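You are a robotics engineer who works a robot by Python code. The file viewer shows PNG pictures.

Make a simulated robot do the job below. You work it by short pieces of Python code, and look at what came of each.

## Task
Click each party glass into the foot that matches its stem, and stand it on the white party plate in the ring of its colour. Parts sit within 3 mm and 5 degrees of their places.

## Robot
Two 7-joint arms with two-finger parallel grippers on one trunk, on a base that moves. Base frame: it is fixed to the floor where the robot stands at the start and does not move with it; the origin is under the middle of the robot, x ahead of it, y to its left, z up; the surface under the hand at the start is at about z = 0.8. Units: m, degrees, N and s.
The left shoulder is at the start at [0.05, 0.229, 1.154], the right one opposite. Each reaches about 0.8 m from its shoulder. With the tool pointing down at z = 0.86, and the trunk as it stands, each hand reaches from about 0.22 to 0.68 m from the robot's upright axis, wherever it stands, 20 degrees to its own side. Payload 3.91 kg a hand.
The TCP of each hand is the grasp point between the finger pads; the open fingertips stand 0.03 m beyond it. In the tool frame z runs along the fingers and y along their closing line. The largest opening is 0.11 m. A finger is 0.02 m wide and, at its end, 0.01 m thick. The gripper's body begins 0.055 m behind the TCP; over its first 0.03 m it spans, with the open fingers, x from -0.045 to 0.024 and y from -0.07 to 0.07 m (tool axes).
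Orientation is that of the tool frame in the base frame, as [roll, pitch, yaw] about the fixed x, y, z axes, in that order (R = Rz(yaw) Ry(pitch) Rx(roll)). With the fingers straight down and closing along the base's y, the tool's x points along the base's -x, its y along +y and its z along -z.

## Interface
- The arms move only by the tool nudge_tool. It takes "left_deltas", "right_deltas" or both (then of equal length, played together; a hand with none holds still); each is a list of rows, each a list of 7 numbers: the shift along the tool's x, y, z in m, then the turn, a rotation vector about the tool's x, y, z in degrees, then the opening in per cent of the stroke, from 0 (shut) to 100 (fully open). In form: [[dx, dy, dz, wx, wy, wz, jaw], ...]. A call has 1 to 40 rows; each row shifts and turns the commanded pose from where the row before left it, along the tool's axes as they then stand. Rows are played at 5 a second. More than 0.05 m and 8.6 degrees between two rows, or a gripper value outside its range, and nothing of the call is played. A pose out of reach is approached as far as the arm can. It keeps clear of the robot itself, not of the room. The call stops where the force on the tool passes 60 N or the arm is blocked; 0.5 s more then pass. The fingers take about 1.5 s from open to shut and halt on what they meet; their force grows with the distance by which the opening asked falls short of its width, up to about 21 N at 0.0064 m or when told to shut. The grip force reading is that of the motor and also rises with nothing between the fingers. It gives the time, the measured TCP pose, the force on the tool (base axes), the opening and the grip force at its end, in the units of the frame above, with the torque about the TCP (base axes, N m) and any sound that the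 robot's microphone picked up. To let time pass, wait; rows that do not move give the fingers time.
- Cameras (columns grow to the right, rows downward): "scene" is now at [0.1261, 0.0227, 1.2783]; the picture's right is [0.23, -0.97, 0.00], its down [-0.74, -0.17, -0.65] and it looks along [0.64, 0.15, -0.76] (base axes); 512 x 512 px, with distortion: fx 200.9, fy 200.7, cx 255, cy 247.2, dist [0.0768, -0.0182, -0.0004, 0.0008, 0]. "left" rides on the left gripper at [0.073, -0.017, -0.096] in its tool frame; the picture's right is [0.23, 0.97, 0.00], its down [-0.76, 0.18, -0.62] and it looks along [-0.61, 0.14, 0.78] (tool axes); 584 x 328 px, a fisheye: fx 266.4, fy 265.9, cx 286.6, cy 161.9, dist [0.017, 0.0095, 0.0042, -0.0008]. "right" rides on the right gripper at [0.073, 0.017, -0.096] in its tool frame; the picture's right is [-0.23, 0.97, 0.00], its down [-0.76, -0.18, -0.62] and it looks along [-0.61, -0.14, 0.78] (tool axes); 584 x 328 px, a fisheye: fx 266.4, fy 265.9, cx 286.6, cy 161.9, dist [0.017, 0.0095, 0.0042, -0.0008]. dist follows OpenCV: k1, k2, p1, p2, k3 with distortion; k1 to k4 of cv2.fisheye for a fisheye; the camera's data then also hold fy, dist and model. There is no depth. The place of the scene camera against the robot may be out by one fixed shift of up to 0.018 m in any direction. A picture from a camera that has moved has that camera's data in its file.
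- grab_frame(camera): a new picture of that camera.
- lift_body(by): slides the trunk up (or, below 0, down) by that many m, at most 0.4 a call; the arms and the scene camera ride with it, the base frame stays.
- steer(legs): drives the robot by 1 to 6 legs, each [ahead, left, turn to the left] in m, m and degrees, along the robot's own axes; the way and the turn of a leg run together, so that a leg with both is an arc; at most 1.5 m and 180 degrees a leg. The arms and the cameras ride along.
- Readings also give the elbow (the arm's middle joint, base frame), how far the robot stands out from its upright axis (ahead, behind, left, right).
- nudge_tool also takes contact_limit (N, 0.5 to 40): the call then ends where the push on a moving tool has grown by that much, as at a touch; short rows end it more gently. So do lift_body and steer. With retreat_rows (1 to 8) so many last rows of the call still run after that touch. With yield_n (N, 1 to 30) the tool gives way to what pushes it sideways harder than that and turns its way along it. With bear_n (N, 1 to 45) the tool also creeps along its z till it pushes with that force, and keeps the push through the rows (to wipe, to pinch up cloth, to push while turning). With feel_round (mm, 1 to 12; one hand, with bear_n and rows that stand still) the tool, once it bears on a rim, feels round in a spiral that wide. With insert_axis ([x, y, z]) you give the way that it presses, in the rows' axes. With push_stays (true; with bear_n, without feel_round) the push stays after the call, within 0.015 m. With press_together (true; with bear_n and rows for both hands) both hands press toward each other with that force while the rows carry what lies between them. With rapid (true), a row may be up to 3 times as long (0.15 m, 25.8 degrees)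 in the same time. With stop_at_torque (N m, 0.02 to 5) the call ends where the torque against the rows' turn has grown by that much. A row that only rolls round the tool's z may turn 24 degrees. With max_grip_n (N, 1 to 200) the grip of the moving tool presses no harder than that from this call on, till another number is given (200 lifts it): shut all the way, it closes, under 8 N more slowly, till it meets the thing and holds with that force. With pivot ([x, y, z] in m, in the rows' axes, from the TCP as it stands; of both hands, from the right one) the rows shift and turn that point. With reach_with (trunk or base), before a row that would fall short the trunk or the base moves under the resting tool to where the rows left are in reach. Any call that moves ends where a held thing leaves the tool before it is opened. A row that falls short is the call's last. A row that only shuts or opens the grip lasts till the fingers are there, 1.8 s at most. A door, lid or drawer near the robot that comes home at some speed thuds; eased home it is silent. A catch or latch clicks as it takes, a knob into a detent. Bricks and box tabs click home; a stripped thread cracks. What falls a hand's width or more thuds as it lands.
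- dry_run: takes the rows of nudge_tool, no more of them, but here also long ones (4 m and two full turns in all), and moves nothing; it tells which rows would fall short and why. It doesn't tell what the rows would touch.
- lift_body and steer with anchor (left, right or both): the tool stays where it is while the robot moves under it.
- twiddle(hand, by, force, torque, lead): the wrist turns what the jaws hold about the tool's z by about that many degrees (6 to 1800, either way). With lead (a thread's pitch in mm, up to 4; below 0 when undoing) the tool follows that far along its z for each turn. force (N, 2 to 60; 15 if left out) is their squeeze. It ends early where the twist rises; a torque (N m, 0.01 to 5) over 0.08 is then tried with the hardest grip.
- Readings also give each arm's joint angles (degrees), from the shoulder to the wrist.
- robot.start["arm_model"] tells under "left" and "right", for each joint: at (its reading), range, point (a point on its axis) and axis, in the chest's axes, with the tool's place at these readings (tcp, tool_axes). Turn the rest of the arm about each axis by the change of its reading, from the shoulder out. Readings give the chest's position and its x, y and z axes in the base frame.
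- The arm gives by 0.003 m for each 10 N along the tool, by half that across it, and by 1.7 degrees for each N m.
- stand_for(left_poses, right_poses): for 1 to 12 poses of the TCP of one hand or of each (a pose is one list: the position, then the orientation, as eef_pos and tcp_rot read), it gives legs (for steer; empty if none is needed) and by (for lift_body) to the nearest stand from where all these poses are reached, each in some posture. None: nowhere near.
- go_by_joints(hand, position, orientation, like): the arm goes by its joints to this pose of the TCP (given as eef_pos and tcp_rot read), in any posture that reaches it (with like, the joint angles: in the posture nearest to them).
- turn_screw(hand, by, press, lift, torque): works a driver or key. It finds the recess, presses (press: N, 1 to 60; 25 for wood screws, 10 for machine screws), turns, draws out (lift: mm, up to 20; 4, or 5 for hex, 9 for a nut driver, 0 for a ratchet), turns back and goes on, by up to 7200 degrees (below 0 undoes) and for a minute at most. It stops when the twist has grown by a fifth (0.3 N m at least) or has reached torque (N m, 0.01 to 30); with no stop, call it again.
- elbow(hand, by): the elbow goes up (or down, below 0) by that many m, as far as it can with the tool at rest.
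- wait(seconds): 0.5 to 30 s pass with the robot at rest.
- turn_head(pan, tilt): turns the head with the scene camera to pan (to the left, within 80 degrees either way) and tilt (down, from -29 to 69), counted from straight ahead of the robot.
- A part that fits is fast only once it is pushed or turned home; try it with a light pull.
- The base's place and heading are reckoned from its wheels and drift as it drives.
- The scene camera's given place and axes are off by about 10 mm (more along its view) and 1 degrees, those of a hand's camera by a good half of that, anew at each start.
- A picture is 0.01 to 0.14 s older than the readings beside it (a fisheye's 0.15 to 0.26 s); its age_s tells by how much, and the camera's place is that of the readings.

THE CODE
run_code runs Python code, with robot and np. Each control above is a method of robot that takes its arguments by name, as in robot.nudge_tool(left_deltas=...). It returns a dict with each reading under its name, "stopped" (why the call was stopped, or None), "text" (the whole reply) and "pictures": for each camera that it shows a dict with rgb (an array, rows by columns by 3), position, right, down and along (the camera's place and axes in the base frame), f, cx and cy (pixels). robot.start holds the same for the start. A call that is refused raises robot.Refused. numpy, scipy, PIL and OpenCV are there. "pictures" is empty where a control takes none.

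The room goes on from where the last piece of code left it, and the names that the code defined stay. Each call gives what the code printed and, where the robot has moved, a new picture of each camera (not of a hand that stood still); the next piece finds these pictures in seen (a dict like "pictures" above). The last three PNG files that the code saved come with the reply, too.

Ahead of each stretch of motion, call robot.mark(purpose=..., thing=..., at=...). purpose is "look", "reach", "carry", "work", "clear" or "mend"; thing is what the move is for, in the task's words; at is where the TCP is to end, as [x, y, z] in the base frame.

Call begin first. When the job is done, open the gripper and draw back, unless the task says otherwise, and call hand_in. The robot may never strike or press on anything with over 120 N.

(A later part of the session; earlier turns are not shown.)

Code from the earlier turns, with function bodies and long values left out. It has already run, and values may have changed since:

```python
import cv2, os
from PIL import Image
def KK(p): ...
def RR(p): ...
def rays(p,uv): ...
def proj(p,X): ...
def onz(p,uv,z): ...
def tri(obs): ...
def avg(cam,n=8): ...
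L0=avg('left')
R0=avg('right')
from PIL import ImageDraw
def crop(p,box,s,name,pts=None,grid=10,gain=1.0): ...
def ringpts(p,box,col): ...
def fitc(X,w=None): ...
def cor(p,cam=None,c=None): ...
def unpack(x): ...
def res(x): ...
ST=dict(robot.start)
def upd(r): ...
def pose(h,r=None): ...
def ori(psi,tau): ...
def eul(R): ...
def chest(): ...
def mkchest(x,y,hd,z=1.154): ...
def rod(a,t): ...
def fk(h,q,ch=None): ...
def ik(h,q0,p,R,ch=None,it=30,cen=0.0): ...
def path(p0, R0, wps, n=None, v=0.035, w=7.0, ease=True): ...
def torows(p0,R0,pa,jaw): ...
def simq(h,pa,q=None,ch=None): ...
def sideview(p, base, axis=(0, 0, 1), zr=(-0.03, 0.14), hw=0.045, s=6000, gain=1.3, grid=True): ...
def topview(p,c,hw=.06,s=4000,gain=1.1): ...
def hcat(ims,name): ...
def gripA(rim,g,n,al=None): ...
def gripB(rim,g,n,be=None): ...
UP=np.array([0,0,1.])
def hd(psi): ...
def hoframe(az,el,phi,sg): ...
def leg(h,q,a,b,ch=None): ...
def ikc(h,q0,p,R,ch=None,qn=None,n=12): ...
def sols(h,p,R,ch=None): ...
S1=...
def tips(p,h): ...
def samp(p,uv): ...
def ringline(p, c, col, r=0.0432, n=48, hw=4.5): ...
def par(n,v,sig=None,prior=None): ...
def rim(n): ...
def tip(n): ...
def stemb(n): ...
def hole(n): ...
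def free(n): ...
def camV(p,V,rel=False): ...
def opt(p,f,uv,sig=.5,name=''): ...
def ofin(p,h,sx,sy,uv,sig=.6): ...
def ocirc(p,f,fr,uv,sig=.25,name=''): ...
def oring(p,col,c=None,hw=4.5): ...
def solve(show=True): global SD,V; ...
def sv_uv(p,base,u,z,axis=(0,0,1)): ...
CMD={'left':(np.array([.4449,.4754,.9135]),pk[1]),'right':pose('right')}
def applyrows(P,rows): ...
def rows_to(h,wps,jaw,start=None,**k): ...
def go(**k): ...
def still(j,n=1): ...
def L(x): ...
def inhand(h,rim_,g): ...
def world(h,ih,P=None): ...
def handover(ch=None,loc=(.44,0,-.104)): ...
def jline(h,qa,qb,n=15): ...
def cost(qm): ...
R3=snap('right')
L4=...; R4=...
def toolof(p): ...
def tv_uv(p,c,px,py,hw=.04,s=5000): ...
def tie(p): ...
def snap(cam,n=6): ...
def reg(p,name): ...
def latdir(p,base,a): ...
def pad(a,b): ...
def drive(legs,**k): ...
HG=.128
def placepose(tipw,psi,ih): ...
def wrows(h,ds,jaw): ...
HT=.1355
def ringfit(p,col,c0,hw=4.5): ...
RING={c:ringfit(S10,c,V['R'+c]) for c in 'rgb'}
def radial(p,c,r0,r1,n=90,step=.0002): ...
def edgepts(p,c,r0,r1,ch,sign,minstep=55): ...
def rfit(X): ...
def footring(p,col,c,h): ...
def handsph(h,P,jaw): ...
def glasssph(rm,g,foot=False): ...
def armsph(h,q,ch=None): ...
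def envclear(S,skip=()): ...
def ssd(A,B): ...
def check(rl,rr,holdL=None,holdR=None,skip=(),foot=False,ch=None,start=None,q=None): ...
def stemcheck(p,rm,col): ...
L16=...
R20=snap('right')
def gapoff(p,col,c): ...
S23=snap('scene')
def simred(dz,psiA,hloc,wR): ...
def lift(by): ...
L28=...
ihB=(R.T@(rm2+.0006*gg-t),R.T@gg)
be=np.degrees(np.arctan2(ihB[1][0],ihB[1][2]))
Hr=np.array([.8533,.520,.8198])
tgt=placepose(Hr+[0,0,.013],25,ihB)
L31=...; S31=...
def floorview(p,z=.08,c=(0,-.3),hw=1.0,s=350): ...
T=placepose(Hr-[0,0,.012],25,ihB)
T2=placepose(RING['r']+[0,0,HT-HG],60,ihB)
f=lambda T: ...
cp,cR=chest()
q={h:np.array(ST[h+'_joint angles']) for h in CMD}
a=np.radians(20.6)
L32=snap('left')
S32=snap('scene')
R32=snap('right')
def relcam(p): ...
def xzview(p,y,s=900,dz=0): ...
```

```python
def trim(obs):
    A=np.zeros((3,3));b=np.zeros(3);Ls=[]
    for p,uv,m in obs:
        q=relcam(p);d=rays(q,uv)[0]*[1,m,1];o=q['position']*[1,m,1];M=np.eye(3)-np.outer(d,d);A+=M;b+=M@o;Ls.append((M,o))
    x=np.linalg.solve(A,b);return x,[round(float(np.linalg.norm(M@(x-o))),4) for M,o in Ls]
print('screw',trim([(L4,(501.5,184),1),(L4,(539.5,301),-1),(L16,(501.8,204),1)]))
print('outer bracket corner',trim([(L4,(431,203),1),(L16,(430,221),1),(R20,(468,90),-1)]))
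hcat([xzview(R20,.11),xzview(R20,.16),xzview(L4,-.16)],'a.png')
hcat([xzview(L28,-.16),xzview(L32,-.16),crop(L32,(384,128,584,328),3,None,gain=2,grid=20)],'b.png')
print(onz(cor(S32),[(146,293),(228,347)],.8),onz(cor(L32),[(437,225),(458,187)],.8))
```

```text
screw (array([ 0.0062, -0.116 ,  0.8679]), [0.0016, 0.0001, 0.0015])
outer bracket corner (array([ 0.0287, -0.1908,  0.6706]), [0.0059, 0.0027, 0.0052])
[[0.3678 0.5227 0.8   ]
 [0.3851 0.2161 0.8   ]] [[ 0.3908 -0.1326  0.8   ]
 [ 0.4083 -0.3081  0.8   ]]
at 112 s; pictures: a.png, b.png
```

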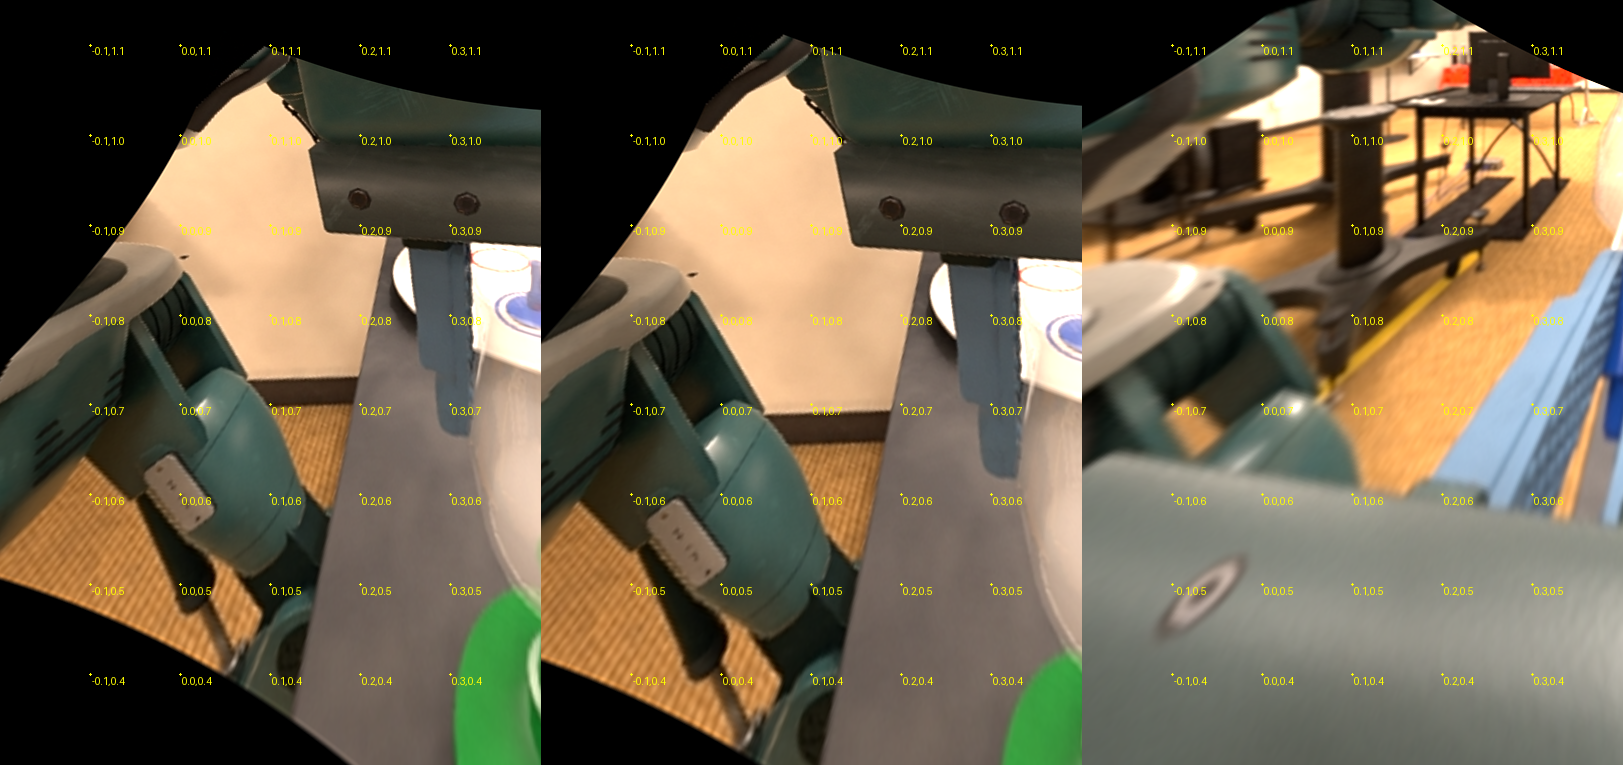

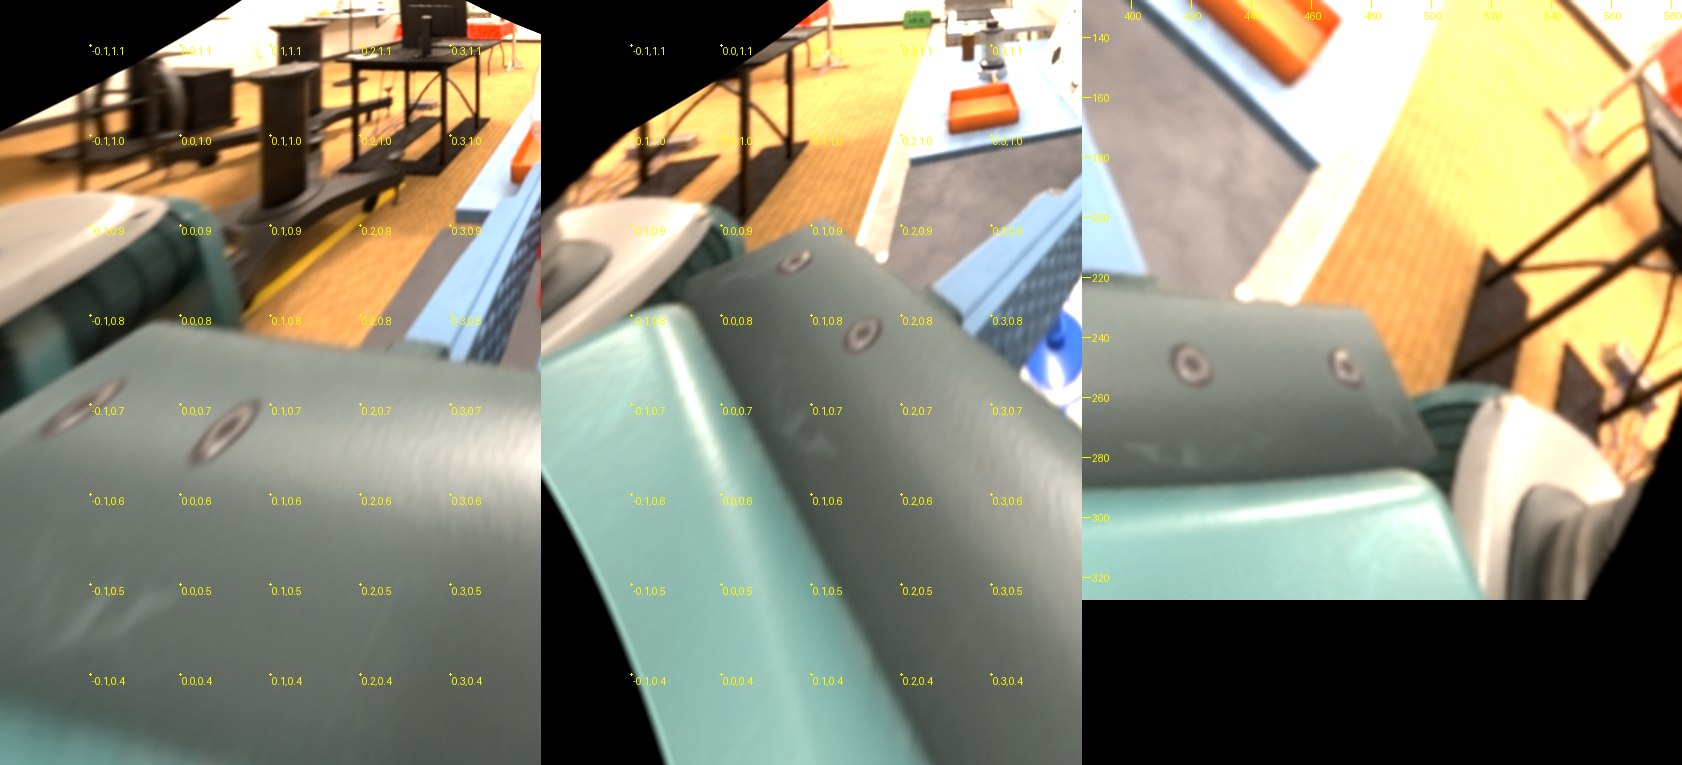

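```python
hcat([crop(S1,(40,260,200,410),4,None,gain=2,grid=20),crop(S31,(70,190,190,390),4,None,gain=1.6,grid=20)],'a.png')
print('skirting foot',onz(cor(S1),[(149,279),(72,391)],0),onz(cor(R20),[(401,98),(448,82)],0))
def armsph(h,q,ch=None):
    pts=fk(h,q,ch)[2];return np.array([np.r_[pts[3]+(pts[5]-pts[3])*a,.055 if a<.2 else .042] for a in np.linspace(0,1,16)]+[np.r_[pts[3]+(pts[1]-pts[3])*a,.055] for a in(.25,.5,.75,1)])
pts=fk('left',ST['left_joint angles'])[2];ax=pts[5]-pts[3]
pr=fk('right',[83.4,-14.3,-89.4,50.8,82.7,-67.9,3.1],mkchest(.1758,-.0596,-.27,1.1507))[2]
hcat([sideview(cor(S32),pts[3],ax,zr=(0,.36),hw=.08,s=2500,gain=2),sideview(cor(S23),pr[3],pr[5]-pr[3],zr=(0,.36),hw=.08,s=2500,gain=2)],'b.png')
cp,cR=chest();q={h:np.array(ST[h+'_joint angles']) for h in CMD}
Hr=np.array([.857,.517,.8198])
T=placepose(Hr-[0,0,.014],20,ihB)
for by in(.44,.47,.50):
  for cz in(1.2,1.249,1.28):
    for j3 in(-90,-135):
        ch=mkchest(.175-.047*(by-.033)-.018,by,20.6,cz);qq,e=ik('right',[80,20,j3,50,75,-60,40],*T,ch,it=80)
        print(ch[0],qq.round(),round(e,4),envclear(armsph('right',qq,ch)))
```

```text
skirting foot [[0.7353 0.8922 0.    ]
 [0.0818 0.8868 0.    ]] [[ 0.1905  0.8877  0.    ]
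 [-0.1091  0.8716  0.    ]]
[0.1379 0.44   1.2   ] [ 80.  11. -90.  32.  78. -62.  25.] 0.0 (np.float64(0.011), 'card')
[0.1379 0.44   1.2   ] [  85.   10. -111.   32.   98.  -56.   25.] 0.0 (np.float64(0.022), 'card')
[0.1379 0.44   1.249 ] [ 75.   5. -89.  20.  79. -57.  19.] 0.0 (np.float64(0.02), 'card')
[0.1379 0.44   1.249 ] [  78.    5. -110.   20.   99.  -53.   19.] 0.0 (np.float64(0.025), 'card')
[0.1379 0.44   1.28  ] [ 72.   5. -94.  19.  83. -53.  19.] 0.0044 (np.float64(0.023), 'card')
[0.1379 0.44   1.28  ] [  72.   -3. -106.    3.  101.  -52.    8.] 0.0105 (np.float64(0.02), 'card')
[0.1365 0.47   1.2   ] [ 80.  18. -91.  41.  78. -62.  26.] 0.0001 (np.float64(0.012), 'card')
[0.1365 0.47   1.2   ] [  87.   16. -113.   40.   97.  -54.   27.] 0.0 (np.float64(0.026), 'card')
[0.1365 0.47   1.249 ] [ 75.  14. -91.  32.  78. -57.  23.] 0.0 (np.float64(0.022), 'card')
[0.1365 0.47   1.249 ] [  81.   13. -112.   32.   98.  -51.   23.] 0.0 (np.float64(0.031), 'card')
[0.1365 0.47   1.28  ] [ 72.   9. -90.  23.  79. -53.  18.] 0.0 (np.float64(0.026), 'card')
[0.1365 0.47   1.28  ] [  76.    9. -110.   23.   99.  -49.   18.] 0.0 (np.float64(0.031), 'card')
[0.1351 0.5    1.2   ] [ 79.  24. -91.  46.  77. -62.  27.] 0.0001 (np.float64(0.013), 'card')
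[0.1351 0.5    1.2   ] [  88.   22. -114.   46.   97.  -53.   27.] 0.0 (np.float64(0.03), 'card')
[0.1351 0.5    1.249 ] [ 75.  20. -91.  39.  77. -57.  24.] 0.0 (np.float64(0.023), 'card')
[0.1351 0.5    1.249 ] [  82.   19. -113.   39.   97.  -49.   24.] 0.0 (np.float64(0.035), 'card')
[0.1351 0.5    1.28  ] [ 72.  17. -90.  32.  78. -53.  20.] 0.0 (np.float64(0.028), 'card')
[0.1351 0.5    1.28  ] [  78.   16. -112.   32.   98.  -47.   21.] 0.0 (np.float64(0.036), 'card')
at 112 s; pictures: a.png, b.png
```

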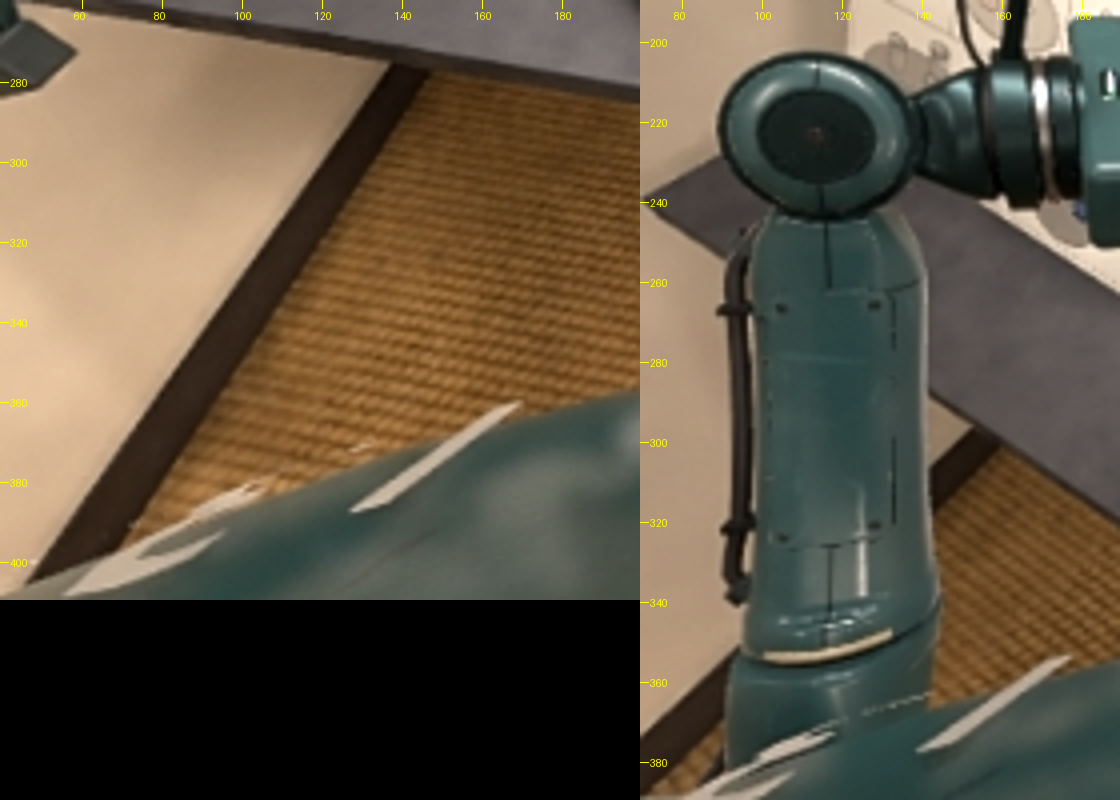

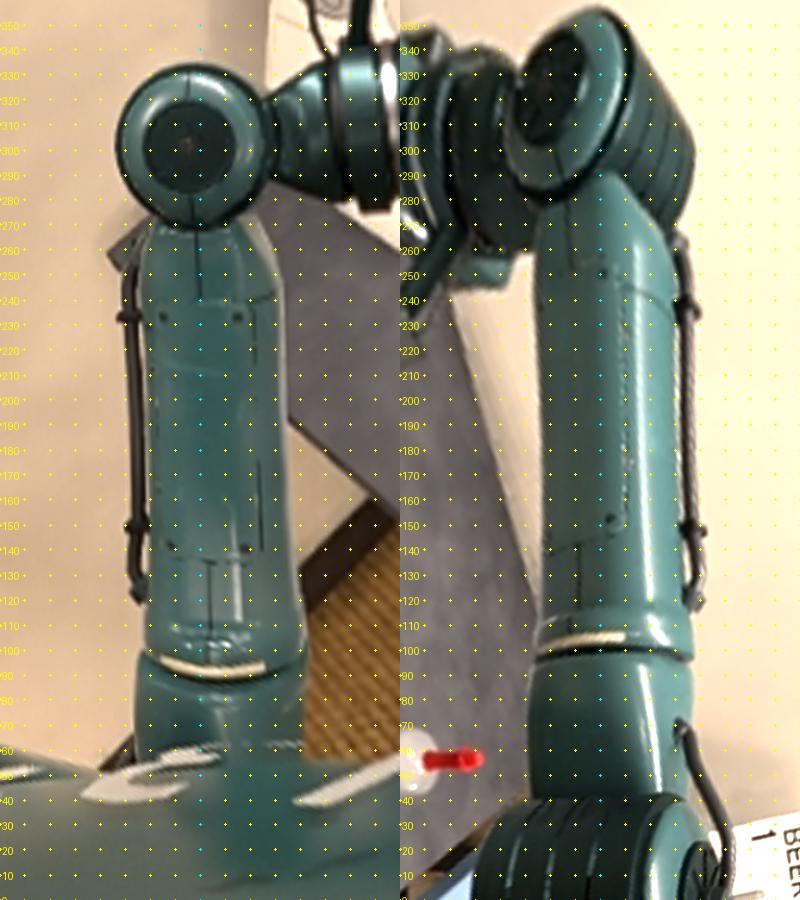

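```python
for h in CMD: CMD[h]=pose(h)
tk=(CMD['left'][0]+[0,-.055,0],rod(UP,np.radians(10))@CMD['left'][1])
rl=rows_to('left',[tk],40,v=.025)
t=robot.dry_run(left_deltas=rl)['text'];print(t)
P,q=check(rl,None,holdR=ihB);cp,cR=chest();ok='every' in t
for s_ in np.linspace(.2,1,5):
    d=np.array([-.04,.44,0])*s_;ch=(cp+d,cR);P2={h:(P[h][0]+d,P[h][1]) for h in P}
    S={h:np.r_[handsph(h,P2[h],50),armsph(h,q[h],ch)] for h in P2};S['right']=np.r_[S['right'],glasssph(*world('right',ihB,P2['right']))]
    ym=(S['left'][:,1]+S['left'][:,3]).max();print(envclear(S['left']),envclear(S['right']),ym.round(3))
    ok&=min(envclear(S['left'])[0],envclear(S['right'])[0])>.05 and ym<.84
if ok:
    robot.mark(purpose='mend',thing='trunk off the table edge, then on to the red foot',at=L(P2['right'][0]))
    go(left_deltas=rl)
    drive([L((cR.T@np.array(d))[:2])+[0] for d in([-.022,.03,0],[-.0185,.41,0])])
    L33=snap('left');S33=snap('scene');R33=snap('right')
    hcat([topview(cor(R33),Hr,hw=.05,s=4000)]+[topview(cor(S33),RING[c],hw=.06,s=3300) for c in 'rgb'],'b.png')
```

```text
every row is in reach
{'left': (np.float64(0.143), 'card', 0), 'right': (np.float64(0.106), 'wall', 0), 'hh': (np.float64(0.219), 4)} 0.0 {'left': array([ -3.,  -7.,  -4., 141.,  45., -76., 145.]), 'right': array([ 94.,  41., -87.,  84.,  76., -83.,  53.])}
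(np.float64(0.126), 'card') (np.float64(0.105), 'Pg') 0.454
(np.float64(0.127), 'card') (np.float64(0.114), 'wall') 0.542
(np.float64(0.134), 'card') (np.float64(0.118), 'wall') 0.63
(np.float64(0.141), 'card') (np.float64(0.086), 'card') 0.718
(np.float64(0.148), 'card') (np.float64(0.078), 'card') 0.806
stopped: None
clock: 113.1
left_eef_pos: [0.5178, 0.2259, 1.1175]
left_tcp_rot: [-178.9, -79.6, -30.4]
left_wrist_force: [0.7, 0.2, -0.4]
left_ft_torque: [-0.02, -0.02, -0.02]
left_gripper_width: 0.0436
left_grasp_force: 0.1
left_joint angles: [-2.7, -1.8, -6.1, 140.8, 45.5, -71.5, 149.3]
left_elbow: [0.1493, 0.2553, 0.9376]
right_eef_pos: [0.8135, 0.0194, 1.119]
right_tcp_rot: [-180.0, 20.1, -169.2]
right_wrist_force: [0.3, -0.5, -0.4]
right_ft_torque: [0.0, 0.03, -0.01]
right_gripper_width: 0.0532
right_grasp_force: 17.6
right_joint angles: [93.7, 40.9, -87.2, 83.9, 76.2, -83.4, 53.2]
right_elbow: [0.6015, -0.2575, 1.2665]
left joints allow a turn about the tool's z of: [360.0, 0.0]
robot x, y, heading: [0.1776, 0.0301, 20.9]
stands out: [0.617, 0.295, 0.295, 0.481]
chest position: [0.1749, 0.0328, 1.2499]
stops so far: 2
left meas-cmd [0.0005 0.0004 0.0012] [ 0.1093 -0.0635  0.1885]
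None clock: 117.8
left_eef_pos: [0.4806, 0.6616, 1.1179]
left_tcp_rot: [-179.0, -79.6, -30.9]
left_wrist_force: [0.4, 0.1, 1.1]
left_ft_torque: [0.0, -0.02, 0.01]
left_gripper_width: 0.0436
left_grasp_force: 0.2
left_joint angles: [-2.7, -1.8, -6.0, 140.8, 45.7, -71.5, 149.2]
left_elbow: [0.112, 0.6954, 0.9402]
right_eef_pos: [0.7751, 0.4524, 1.1184]
right_tcp_rot: [-179.9, 20.0, -169.8]
right_wrist_force: [-0.1, -0.7, 0.7]
right_ft_torque: [0.03, 0.01, -0.05]
right_gripper_width: 0.0532
right_grasp_force: 17.9
right_joint angles: [93.7, 41.0, -87.2, 83.9, 76.2, -83.4, 53.2]
right_elbow: [0.5577, 0.184, 1.2684]
trunk travel left (down, up): [-0.471, 0.032]
robot x, y, heading: [0.1401, 0.4702, 19.9]
stands out: [0.617, 0.295, 0.295, 0.481]
chest position: [0.1363, 0.4733, 1.2517]
chest axes: [[0.9392, 0.3433, 0.0], [-0.3433, 0.9392, 0.0003], [0.0001, -0.0003, 1.0]]
head pan, tilt: [13.2, 49.2]
stops so far: 2
left [-0.0026  0.002   0.0016]
right [-0.0007  0.0042 -0.0004]
at 118 s; pictures: scene, right, left, b.png
```

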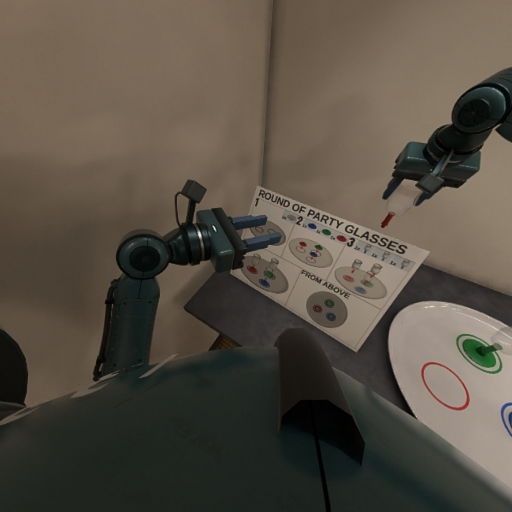

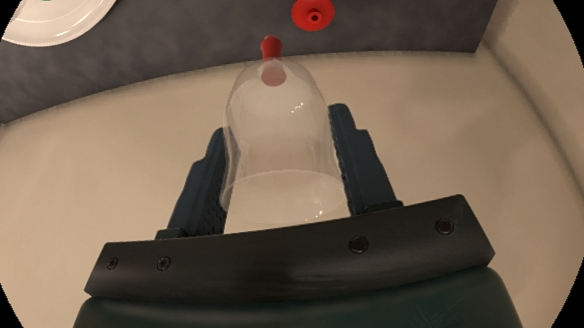

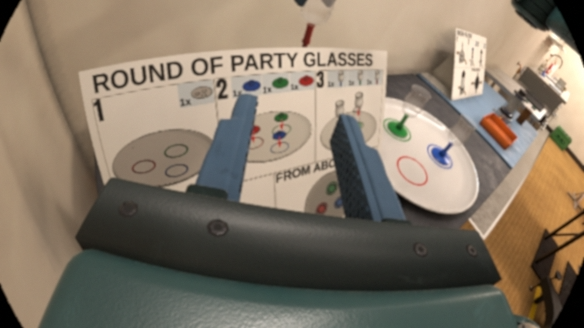

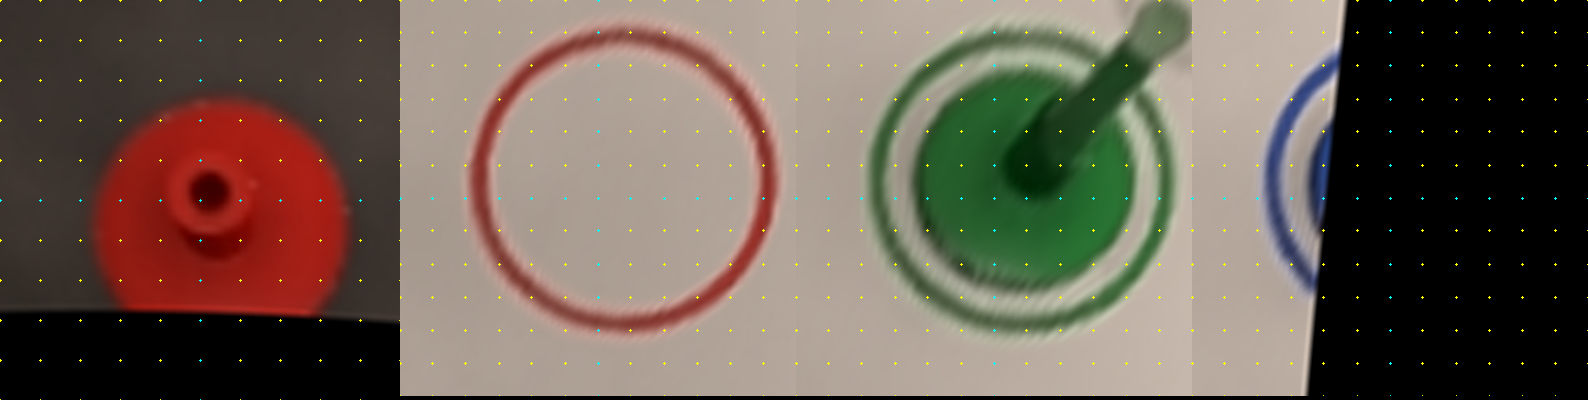

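```python
print('card corner',tri([(cor(S33),(430,251.5)),(cor(L33),(386.5,50.5))]),'wall',onz(cor(R33),[(475,53),(400,52),(200,70),(100,95)],.8))
RING['r']=ringfit(S33,'r',RING['r']+[.005,-.008,0]);RING['g']=ringfit(S33,'g',RING['g']+[.005,-.008,0],hw=3);RING['b']=RING['b']+[.005,-.008,0]
SH=np.array([.005,-.008,0,0]);_env=envclear
def envclear(S,skip=()): return _env(S-SH,skip)
for h in CMD: CMD[h]=pose(h)
CMD['right']=tuple(a.copy() for a in R33['tool']['right'])
Hr=np.array([.8592,.5147,.8198])
ihB=(ihB[0],ihB[1])
tgt=placepose(Hr+[0,.0008,.013],20,ihB);mid=(tgt[0]+[-.006,-.004,.09],tgt[1])
rows=rows_to('right',[mid,tgt],0,v=.028)+still(0,2)
ext=rows+rows_to('right',[(tgt[0]-[0,0,.032],tgt[1])],0,start=tgt)
P=CMD['right'];qq=np.array(ST['right_joint angles'])
for r_ in ext:
    P=applyrows(P,[r_]);qq,e=ik('right',qq,*P);print(P[0],qq.round(),envclear(handsph('right',P,50)),envclear(armsph('right',qq)))
print(robot.dry_run(right_deltas=ext)['text'])
```

```text
card corner (array([0.6734, 0.3668, 1.0651]), [0.0002, 0.0002]) wall [[0.9284 0.8564 0.8   ]
 [0.9386 0.6806 0.8   ]
 [0.9517 0.3155 0.8   ]
 [0.9654 0.0829 0.8   ]]
ring r scene 72 [0.5693 0.1852 0.0436] 0.00012663779402409067
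ring g scene 28 [0.6999 0.1155 0.0437] 0.0006574824069428405
[0.7832 0.4588 1.114 ] [ 93.  39. -87.  81.  76. -82.  51.] (np.float64(0.093), 'card') (np.float64(0.173), 'wall')
[0.7989 0.4708 1.104 ] [ 92.  36. -88.  75.  76. -80.  48.] (np.float64(0.083), 'card') (np.float64(0.156), 'wall')
[0.82   0.4868 1.0869] [ 90.  31. -88.  66.  76. -77.  42.] (np.float64(0.07), 'card') (np.float64(0.134), 'wall')
[0.837  0.4996 1.0678] [ 88.  27. -88.  58.  76. -74.  37.] (np.float64(0.059), 'wall') (np.float64(0.116), 'wall')
[0.8485 0.5082 1.0469] [ 86.  23. -88.  51.  77. -71.  32.] (np.float64(0.046), 'wall') (np.float64(0.103), 'wall')
[0.8537 0.5119 1.0246] [ 84.  21. -88.  47.  77. -69.  28.] (np.float64(0.039), 'wall') (np.float64(0.097), 'wall')
[0.8564 0.5137 0.9993] [ 82.  20. -88.  44.  77. -66.  27.] (np.float64(0.036), 'wall') (np.float64(0.086), 'card')
[0.8582 0.5149 0.9709] [ 80.  18. -89.  40.  76. -63.  25.] (np.float64(0.034), 'wall') (np.float64(0.065), 'card')
[0.8588 0.5153 0.9508] [ 78.  16. -89.  37.  76. -61.  24.] (np.float64(0.034), 'wall') (np.float64(0.049), 'card')
[0.8589 0.5154 0.9404] [ 77.  15. -89.  35.  76. -60.  23.] (np.float64(0.034), 'wall') (np.float64(0.041), 'card')
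[0.8589 0.5154 0.9404] [ 77.  15. -89.  35.  76. -60.  23.] (np.float64(0.034), 'wall') (np.float64(0.041), 'card')
[0.8589 0.5154 0.9404] [ 77.  15. -89.  35.  76. -60.  23.] (np.float64(0.034), 'wall') (np.float64(0.041), 'card')
[0.8589 0.5154 0.9324] [ 76.  15. -89.  34.  76. -59.  23.] (np.float64(0.034), 'wall') (np.float64(0.035), 'card')
[0.8589 0.5154 0.9164] [ 74.  13. -88.  30.  77. -57.  21.] (np.float64(0.034), 'wall') (np.float64(0.022), 'card')
[0.8589 0.5154 0.9084] [ 74.  12. -88.  28.  77. -56.  20.] (np.float64(0.034), 'wall') (np.float64(0.016), 'card')
every row is in reach
at 118 s; pictures: scene
```

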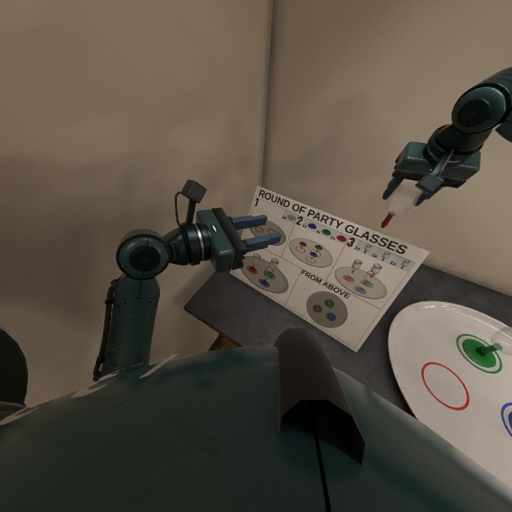

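```python
robot.mark(purpose='carry',thing='red party glass over the card to the red foot',at=L(tgt[0]))
r=upd(robot.elbow(hand='right',by=.09));print(r['stopped'],r['right_joint angles'],r['right_elbow'],r['right_eef_pos'],r['right_tcp_rot'])
P=CMD['right'];qq=np.array(ST['right_joint angles']);m=9
for r_ in ext:
    P=applyrows(P,[r_]);qq,e=ik('right',qq,*P);m=min(m,envclear(armsph('right',qq))[0])
t=robot.dry_run(right_deltas=ext)['text'];print(t,m,qq)
if 'every' in t and m>.016:
    go(right_deltas=rows)
    L34=snap('left');S34=snap('scene');R34=snap('right')
    rm,gg=world('right',ihB,R34['tool']['right']);print(rm+HG*gg,gg,latdir(cor(R34),rm,gg))
    hcat([sideview(cor(R34),rm,gg,s=5000),topview(cor(R34),Hr,hw=.04,s=8000,gain=1.4)],'a.png')
    print(envclear(armsph('right',np.array(ST['right_joint angles']))))
```

```text
None [93.7, 41.0, -87.2, 83.9, 76.2, -83.4, 53.2] [0.5577, 0.184, 1.2684] [0.7739, 0.4529, 1.1187] [-179.9, 20.0, -169.8]
every row is in reach 0.015 [ 73.952   11.3709 -88.1643  27.3206  77.1573 -56.4241  19.3465]
at 119 s; pictures: scene
```

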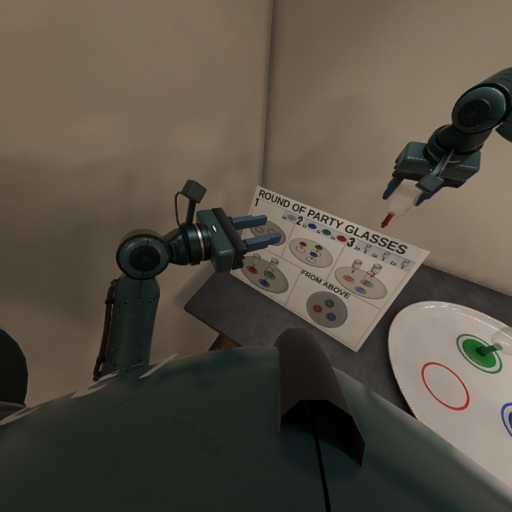

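```python
print(r['text'])
```

```text
clock: 119.0
left_eef_pos: [0.4806, 0.6621, 1.1179]
left_tcp_rot: [-179.3, -79.7, -30.8]
left_wrist_force: [0.7, -0.3, 0.3]
left_ft_torque: [0.02, -0.01, 0.03]
left_gripper_width: 0.0436
left_grasp_force: 0.1
left_joint angles: [-2.7, -1.8, -6.0, 140.8, 45.7, -71.5, 149.2]
left_elbow: [0.112, 0.6954, 0.9402]
right_eef_pos: [0.7739, 0.4529, 1.1187]
right_tcp_rot: [-179.9, 20.0, -169.8]
right_wrist_force: [0.2, -0.7, 0.3]
right_ft_torque: [-0.02, -0.02, 0.0]
right_gripper_width: 0.0535
right_grasp_force: 17.9
right_joint angles: [93.7, 41.0, -87.2, 83.9, 76.2, -83.4, 53.2]
right_elbow: [0.5577, 0.184, 1.2684]
trunk travel left (down, up): [-0.471, 0.032]
robot x, y, heading: [0.1401, 0.4705, 19.9]
stands out: [0.617, 0.295, 0.295, 0.481]
chest position: [0.1355, 0.4717, 1.2492]
chest axes: [[0.9392, 0.3433, 0.0], [-0.3433, 0.9392, 0.0], [0.0, 0.0, 1.0]]
head pan, tilt: [13.2, 49.2]
stops so far: 2
at 119 s; pictures: none, as the robot has not moved
```

```python
go(right_deltas=rows)
L34=snap('left');S34=snap('scene');R34=snap('right')
rm,gg=world('right',ihB,R34['tool']['right']);print(rm+HG*gg,gg,latdir(cor(R34),rm,gg))
hcat([sideview(cor(R34),rm,gg,s=5000),topview(cor(R34),Hr,hw=.04,s=8000,gain=1.4)],'a.png')
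print(envclear(armsph('right',np.array(ST['right_joint angles']))))
crop(L34,(200,0,480,110),4,'b.png')
```

```text
stopped: None
clock: 121.4
left_eef_pos: [0.4806, 0.6621, 1.118]
left_tcp_rot: [-179.2, -79.5, -30.8]
left_wrist_force: [-0.4, -0.6, -0.1]
left_mean force: [-0.01, -0.28, -0.19]
left_ft_torque: [-0.03, -0.02, 0.01]
left_gripper_width: 0.0436
left_grasp_force: 0.0
left_joint angles: [-2.7, -1.8, -6.0, 140.8, 45.7, -71.6, 149.2]
left_elbow: [0.112, 0.6954, 0.9402]
right_eef_pos: [0.8571, 0.5157, 0.9405]
right_tcp_rot: [-179.8, 19.9, -159.8]
right_wrist_force: [-0.4, 0.8, 0.3]
right_mean force: [-0.26, -0.53, -0.38]
right_ft_torque: [0.05, 0.01, 0.03]
right_gripper_width: 0.0534
right_grasp_force: 17.6
right_joint angles: [76.6, 15.2, -87.8, 35.3, 75.5, -60.2, 23.4]
right_elbow: [0.5595, 0.3188, 1.1813]
right joints allow a turn about the tool's z of: [150.0, -190.0]
robot x, y, heading: [0.1401, 0.4705, 19.9]
stands out: [0.715, 0.295, 0.295, 0.349]
chest position: [0.1355, 0.4716, 1.2492]
stops so far: 2
right meas-cmd [-0.0018  0.0003  0.0001] [-0.1944 -0.0159  0.1318]
[0.8579 0.5159 0.8327] [-0.0002 -0.0036 -1.    ] [-0.1492  0.9888 -0.0036]
(np.float64(0.039), 'card')
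at 121 s; pictures: scene, right, a.png, b.png
```

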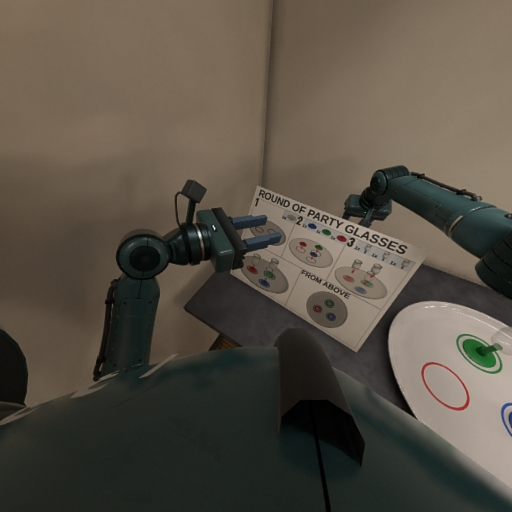

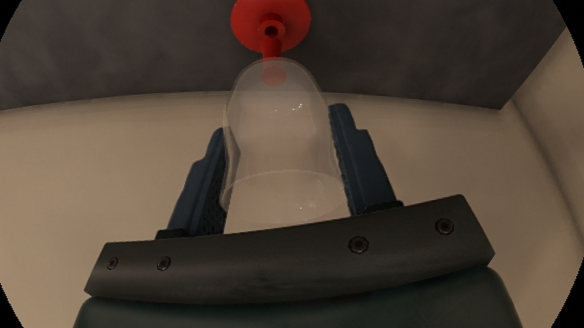

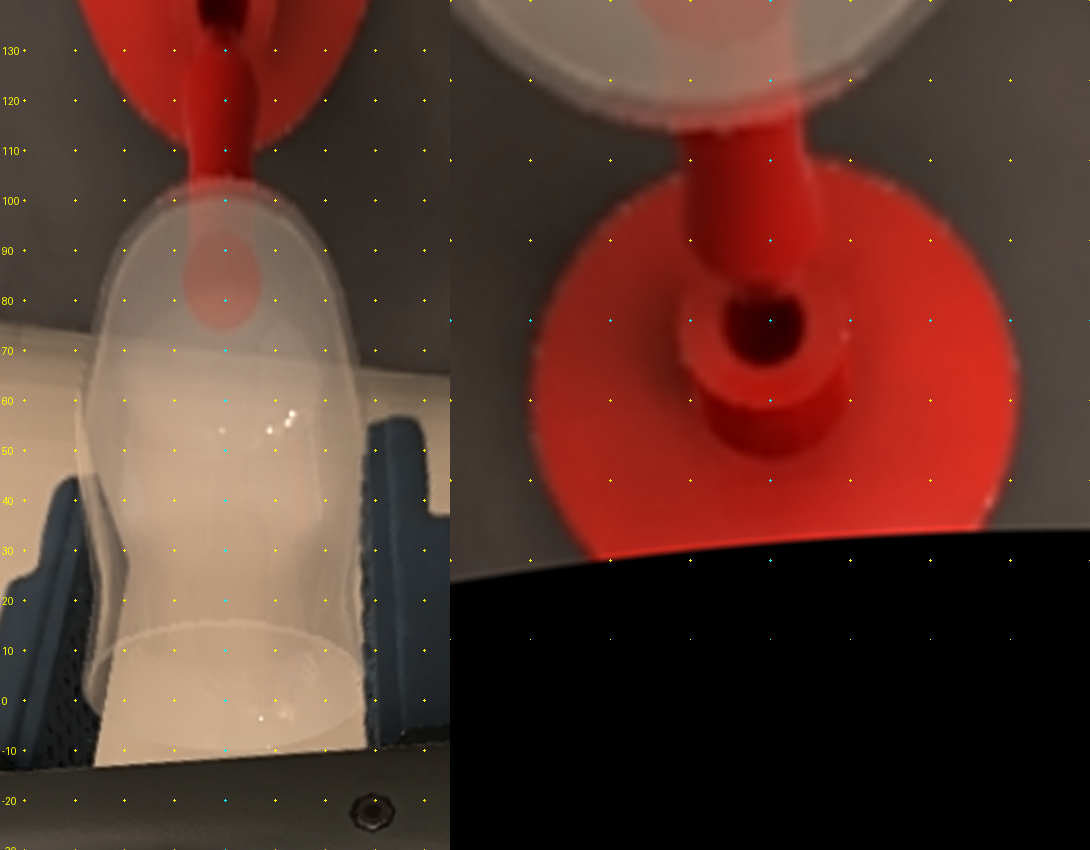

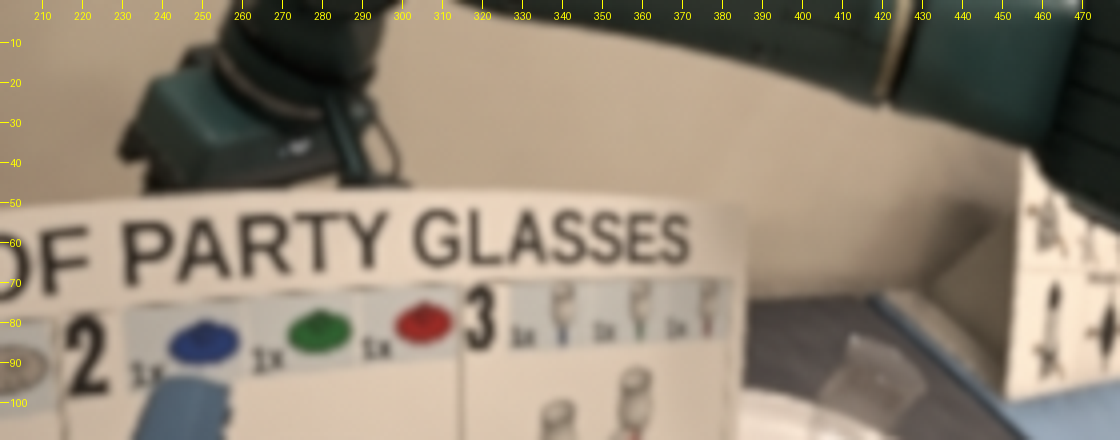

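```python
robot.mark(purpose='work',thing='red party glass into the red foot',at=[.858,.5155,.918])
rows=wrows('right',[[.0002,0,-.004],[.0001,0,-.004],[0,0,-.003]]+[[0,0,-.0016]]*12,0)
c=applyrows(CMD['right'],rows)
r=go(right_deltas=rows,contact_limit=16)
if not r['stopped']: CMD['right']=c
L35=snap('left');S35=snap('scene');R35=snap('right')
hcat([crop(R35,(220,0,320,90),7,None,gain=1.4),crop(L35,(280,0,480,110),4,None)],'b.png')
```

```text
stopped: None
clock: 124.6
left_eef_pos: [0.4805, 0.6622, 1.1171]
left_tcp_rot: [-178.9, -79.6, -31.1]
left_wrist_force: [0.5, 0.0, -0.5]
left_ft_torque: [0.02, -0.02, 0.02]
left_gripper_width: 0.0436
left_grasp_force: 0.1
left_joint angles: [-2.7, -1.8, -6.0, 140.8, 45.7, -71.5, 149.2]
left_elbow: [0.1117, 0.6986, 0.9431]
right_eef_pos: [0.8591, 0.5168, 0.9183]
right_tcp_rot: [-180.0, 20.0, -160.1]
right_wrist_force: [-0.2, -1.2, 10.0]
right_ft_torque: [-0.03, 0.17, -0.03]
right_gripper_width: 0.0534
right_grasp_force: 17.3
right_joint angles: [74.2, 12.2, -86.7, 29.1, 75.5, -57.6, 20.1]
right_elbow: [0.557, 0.3326, 1.1677]
right joints allow a turn about the tool's z of: [150.0, -190.0]
robot x, y, heading: [0.1401, 0.4705, 19.9]
stands out: [0.716, 0.295, 0.295, 0.332]
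chest position: [0.1333, 0.4729, 1.25]
heard: snap
stops so far: 2
right meas-cmd [-0.0001  0.0014  0.0081] [ 0.0164 -0.0452 -0.1   ]
at 125 s; pictures: scene, right, b.png
```

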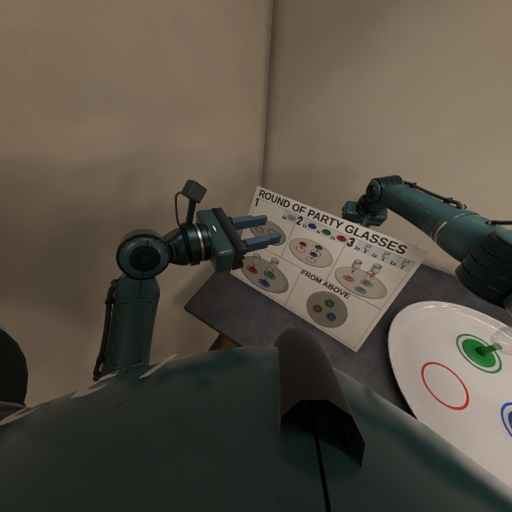

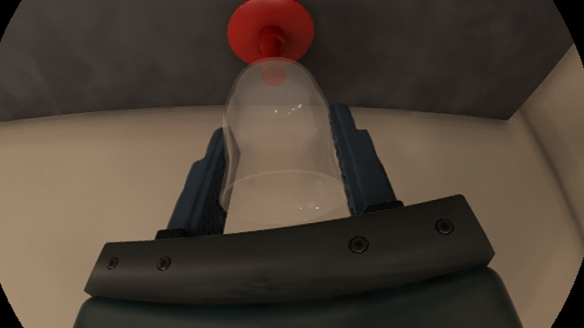

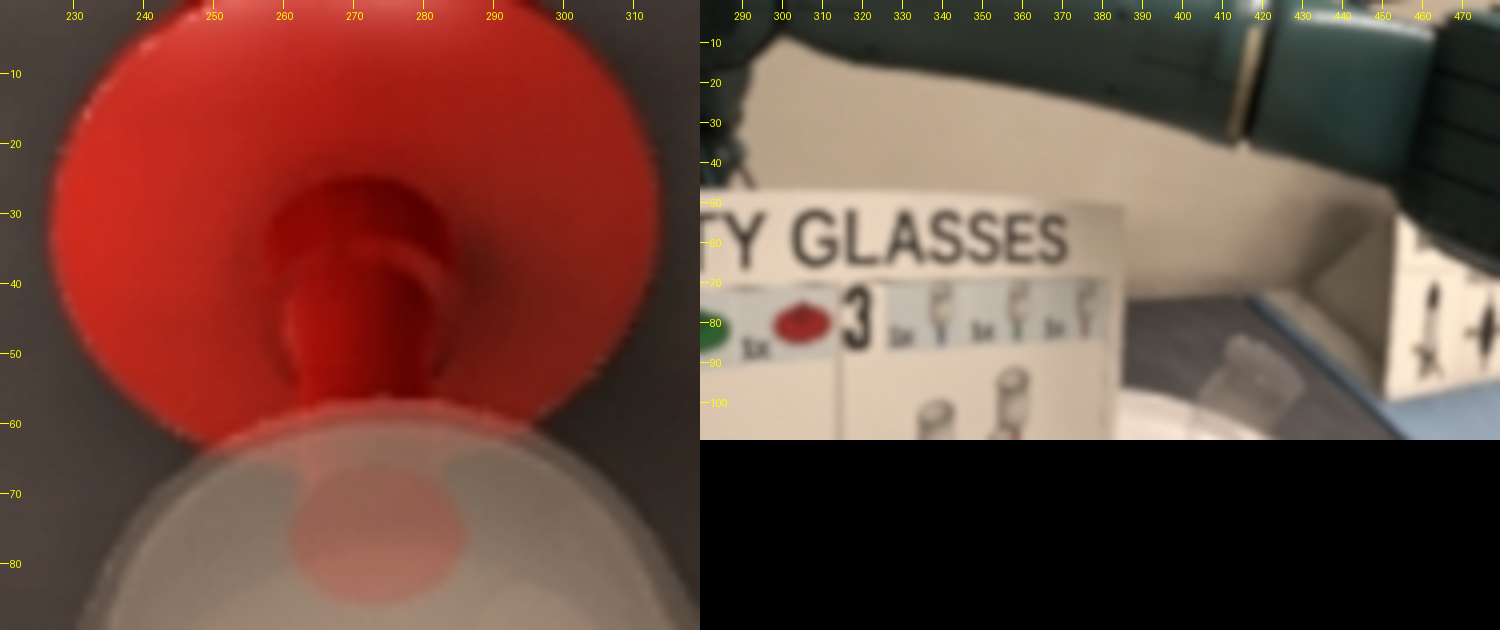

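```python
robot.mark(purpose='work',thing='red party glass, light pull on its foot',at=[.858,.5155,.94])
r=go(right_deltas=wrows('right',[[0,0,.007],[0,0,.011],[0,0,.012]],0))
R36=snap('right')
hcat([crop(R35,(220,0,320,90),7,None,gain=1.4),crop(R36,(220,0,320,90),7,None,gain=1.4)],'b.png')
tgt=placepose(RING['r']+[0,.0005,HT-HG+.010],30,ihB)
wps=[(np.array([.852,.48,1.01]),ori(20,be)),(np.array([.835,.30,1.03]),ori(22,be)),(np.array([.71,.23,1.025]),ori(26,be)),(tgt[0]+[.02,.01,.055],tgt[1]),tgt]
rows=rows_to('right',wps,0,v=.032)+still(0,2)
P=CMD['right'];qq=np.array(ST['right_joint angles'])
for r_ in rows:
    P=applyrows(P,[r_]);qq,e=ik('right',qq,*P);print(P[0],qq.round(),envclear(handsph('right',P,50)),envclear(armsph('right',qq)),envclear(glasssph(*world('right',ihB,P),True)))
print(robot.dry_run(right_deltas=rows)['text'])
```

```text
stopped: None
clock: 125.7
left_eef_pos: [0.4815, 0.6638, 1.1172]
left_tcp_rot: [-179.2, -79.6, -31.0]
left_wrist_force: [0.4, 0.4, 0.2]
left_ft_torque: [0.01, 0.0, 0.01]
left_gripper_width: 0.0436
left_grasp_force: 0.0
left_joint angles: [-2.7, -1.8, -6.0, 140.8, 45.7, -71.6, 149.2]
left_elbow: [0.1124, 0.6958, 0.9381]
right_eef_pos: [0.8594, 0.5157, 0.9413]
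right_tcp_rot: [180.0, 19.9, -159.9]
right_wrist_force: [0.4, 0.3, 0.1]
right_ft_torque: [0.02, 0.02, 0.0]
right_gripper_width: 0.0534
right_grasp_force: 17.8
right_joint angles: [76.2, 15.1, -86.4, 34.9, 74.5, -60.5, 23.0]
right_elbow: [0.5625, 0.3202, 1.1813]
right joints allow a turn about the tool's z of: [150.0, -190.0]
robot x, y, heading: [0.1401, 0.4705, 19.9]
stands out: [0.716, 0.295, 0.295, 0.349]
chest position: [0.1362, 0.4742, 1.2498]
stops so far: 2
right meas-cmd [0.0002 0.0003 0.0011] [-0.0178  0.0487  0.1   ]
[0.8582 0.5121 0.9521] [ 77.  17. -86.  39.  74. -62.  24.] (np.float64(0.034), 'wall') (np.float64(0.048), 'card') (np.float64(0.038), 'wall')
[0.8563 0.5042 0.9757] [ 79.  21. -86.  44.  74. -65.  26.] (np.float64(0.037), 'wall') (np.float64(0.066), 'card') (np.float64(0.041), 'wall')
[0.8535 0.489  1.0032] [ 81.  25. -86.  51.  75. -68.  28.] (np.float64(0.036), 'card') (np.float64(0.087), 'card') (np.float64(0.044), 'wall')
[0.8507 0.4695 1.0132] [ 82.  29. -86.  56.  75. -69.  28.] (np.float64(0.036), 'card') (np.float64(0.095), 'card') (np.float64(0.048), 'wall')
[0.8484 0.441  1.0189] [ 82.  35. -86.  60.  75. -69.  27.] (np.float64(0.036), 'card') (np.float64(0.101), 'card') (np.float64(0.052), 'wall')
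[0.8463 0.4064 1.0234] [ 82.  40. -85.  65.  76. -69.  25.] (np.float64(0.036), 'card') (np.float64(0.11), 'wall') (np.float64(0.056), 'wall')
[0.8439 0.3697 1.0268] [ 82.  46. -85.  68.  77. -69.  23.] (np.float64(0.039), 'card') (np.float64(0.114), 'wall') (np.float64(0.06), 'wall')
[0.8409 0.3352 1.029 ] [ 82.  51. -84.  70.  79. -69.  19.] (np.float64(0.055), 'card') (np.float64(0.118), 'wall') (np.float64(0.064), 'wall')
[0.8366 0.307  1.0299] [ 81.  55. -84.  72.  80. -69.  17.] (np.float64(0.064), 'wall') (np.float64(0.124), 'wall') (np.float64(0.07), 'wall')
[0.8272 0.2867 1.0299] [ 81.  59. -84.  75.  81. -68.  15.] (np.float64(0.074), 'wall') (np.float64(0.134), 'wall') (np.float64(0.08), 'wall')
[0.804  0.2691 1.0292] [ 80.  64. -84.  82.  81. -68.  16.] (np.float64(0.083), 'card') (np.float64(0.157), 'card') (np.float64(0.104), 'wall')
[0.7722 0.2537 1.0281] [ 79.  71. -84.  91.  80. -67.  17.] (np.float64(0.073), 'card') (np.float64(0.159), 'card') (np.float64(0.093), 'Pg')
[0.7379 0.2403 1.0266] [ 78.  77. -84. 100.  80. -66.  19.] (np.float64(0.074), 'card') (np.float64(0.164), 'card') (np.float64(0.068), 'Pg')
[0.707  0.2289 1.0248] [ 77.  83. -85. 107.  80. -65.  19.] (np.float64(0.075), 'Pg') (np.float64(0.174), 'card') (np.float64(0.049), 'Pg')
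[0.6756 0.2191 1.0203] [ 76.  89. -85. 113.  79. -63.  20.] (np.float64(0.062), 'Pg') (np.float64(0.186), 'card') (np.float64(0.043), 'Pg')
[0.6424 0.2105 1.0122] [ 74.  94. -87. 119.  78. -60.  20.] (np.float64(0.056), 'Pg') (np.float64(0.199), 'card') (np.float64(0.048), 'Pg')
[0.6124 0.2029 1.0009] [ 73.  99. -89. 124.  76. -56.  20.] (np.float64(0.058), 'Pg') (np.float64(0.213), 'card') (np.float64(0.059), 'Pg')
[0.5906 0.1962 0.9871] [ 71. 103. -92. 127.  74. -52.  20.] (np.float64(0.064), 'Pg') (np.float64(0.205), 'Pb') (np.float64(0.072), 'Pg')
[0.5773 0.1904 0.9644] [ 69. 103. -95. 128.  69. -48.  21.] (np.float64(0.068), 'Pg') (np.float64(0.184), 'Pb') (np.float64(0.08), 'Pg')
[0.5711 0.1871 0.9423] [ 67. 103. -99. 127.  65. -43.  23.] (np.float64(0.069), 'Pb') (np.float64(0.165), 'Pb') (np.float64(0.084), 'Pg')
[0.569  0.1856 0.9305] [  66.  102. -100.  126.   63.  -41.   25.] (np.float64(0.059), 'Pb') (np.float64(0.154), 'Pb') (np.float64(0.085), 'Pb')
[0.569  0.1856 0.9305] [  66.  102. -100.  126.   63.  -41.   25.] (np.float64(0.059), 'Pb') (np.float64(0.154), 'Pb') (np.float64(0.085), 'Pb')
[0.569  0.1856 0.9305] [  66.  102. -100.  126.   63.  -41.   25.] (np.float64(0.059), 'Pb') (np.float64(0.154), 'Pb') (np.float64(0.085), 'Pb')
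every row is in reach
at 126 s; pictures: scene, right, b.png
```

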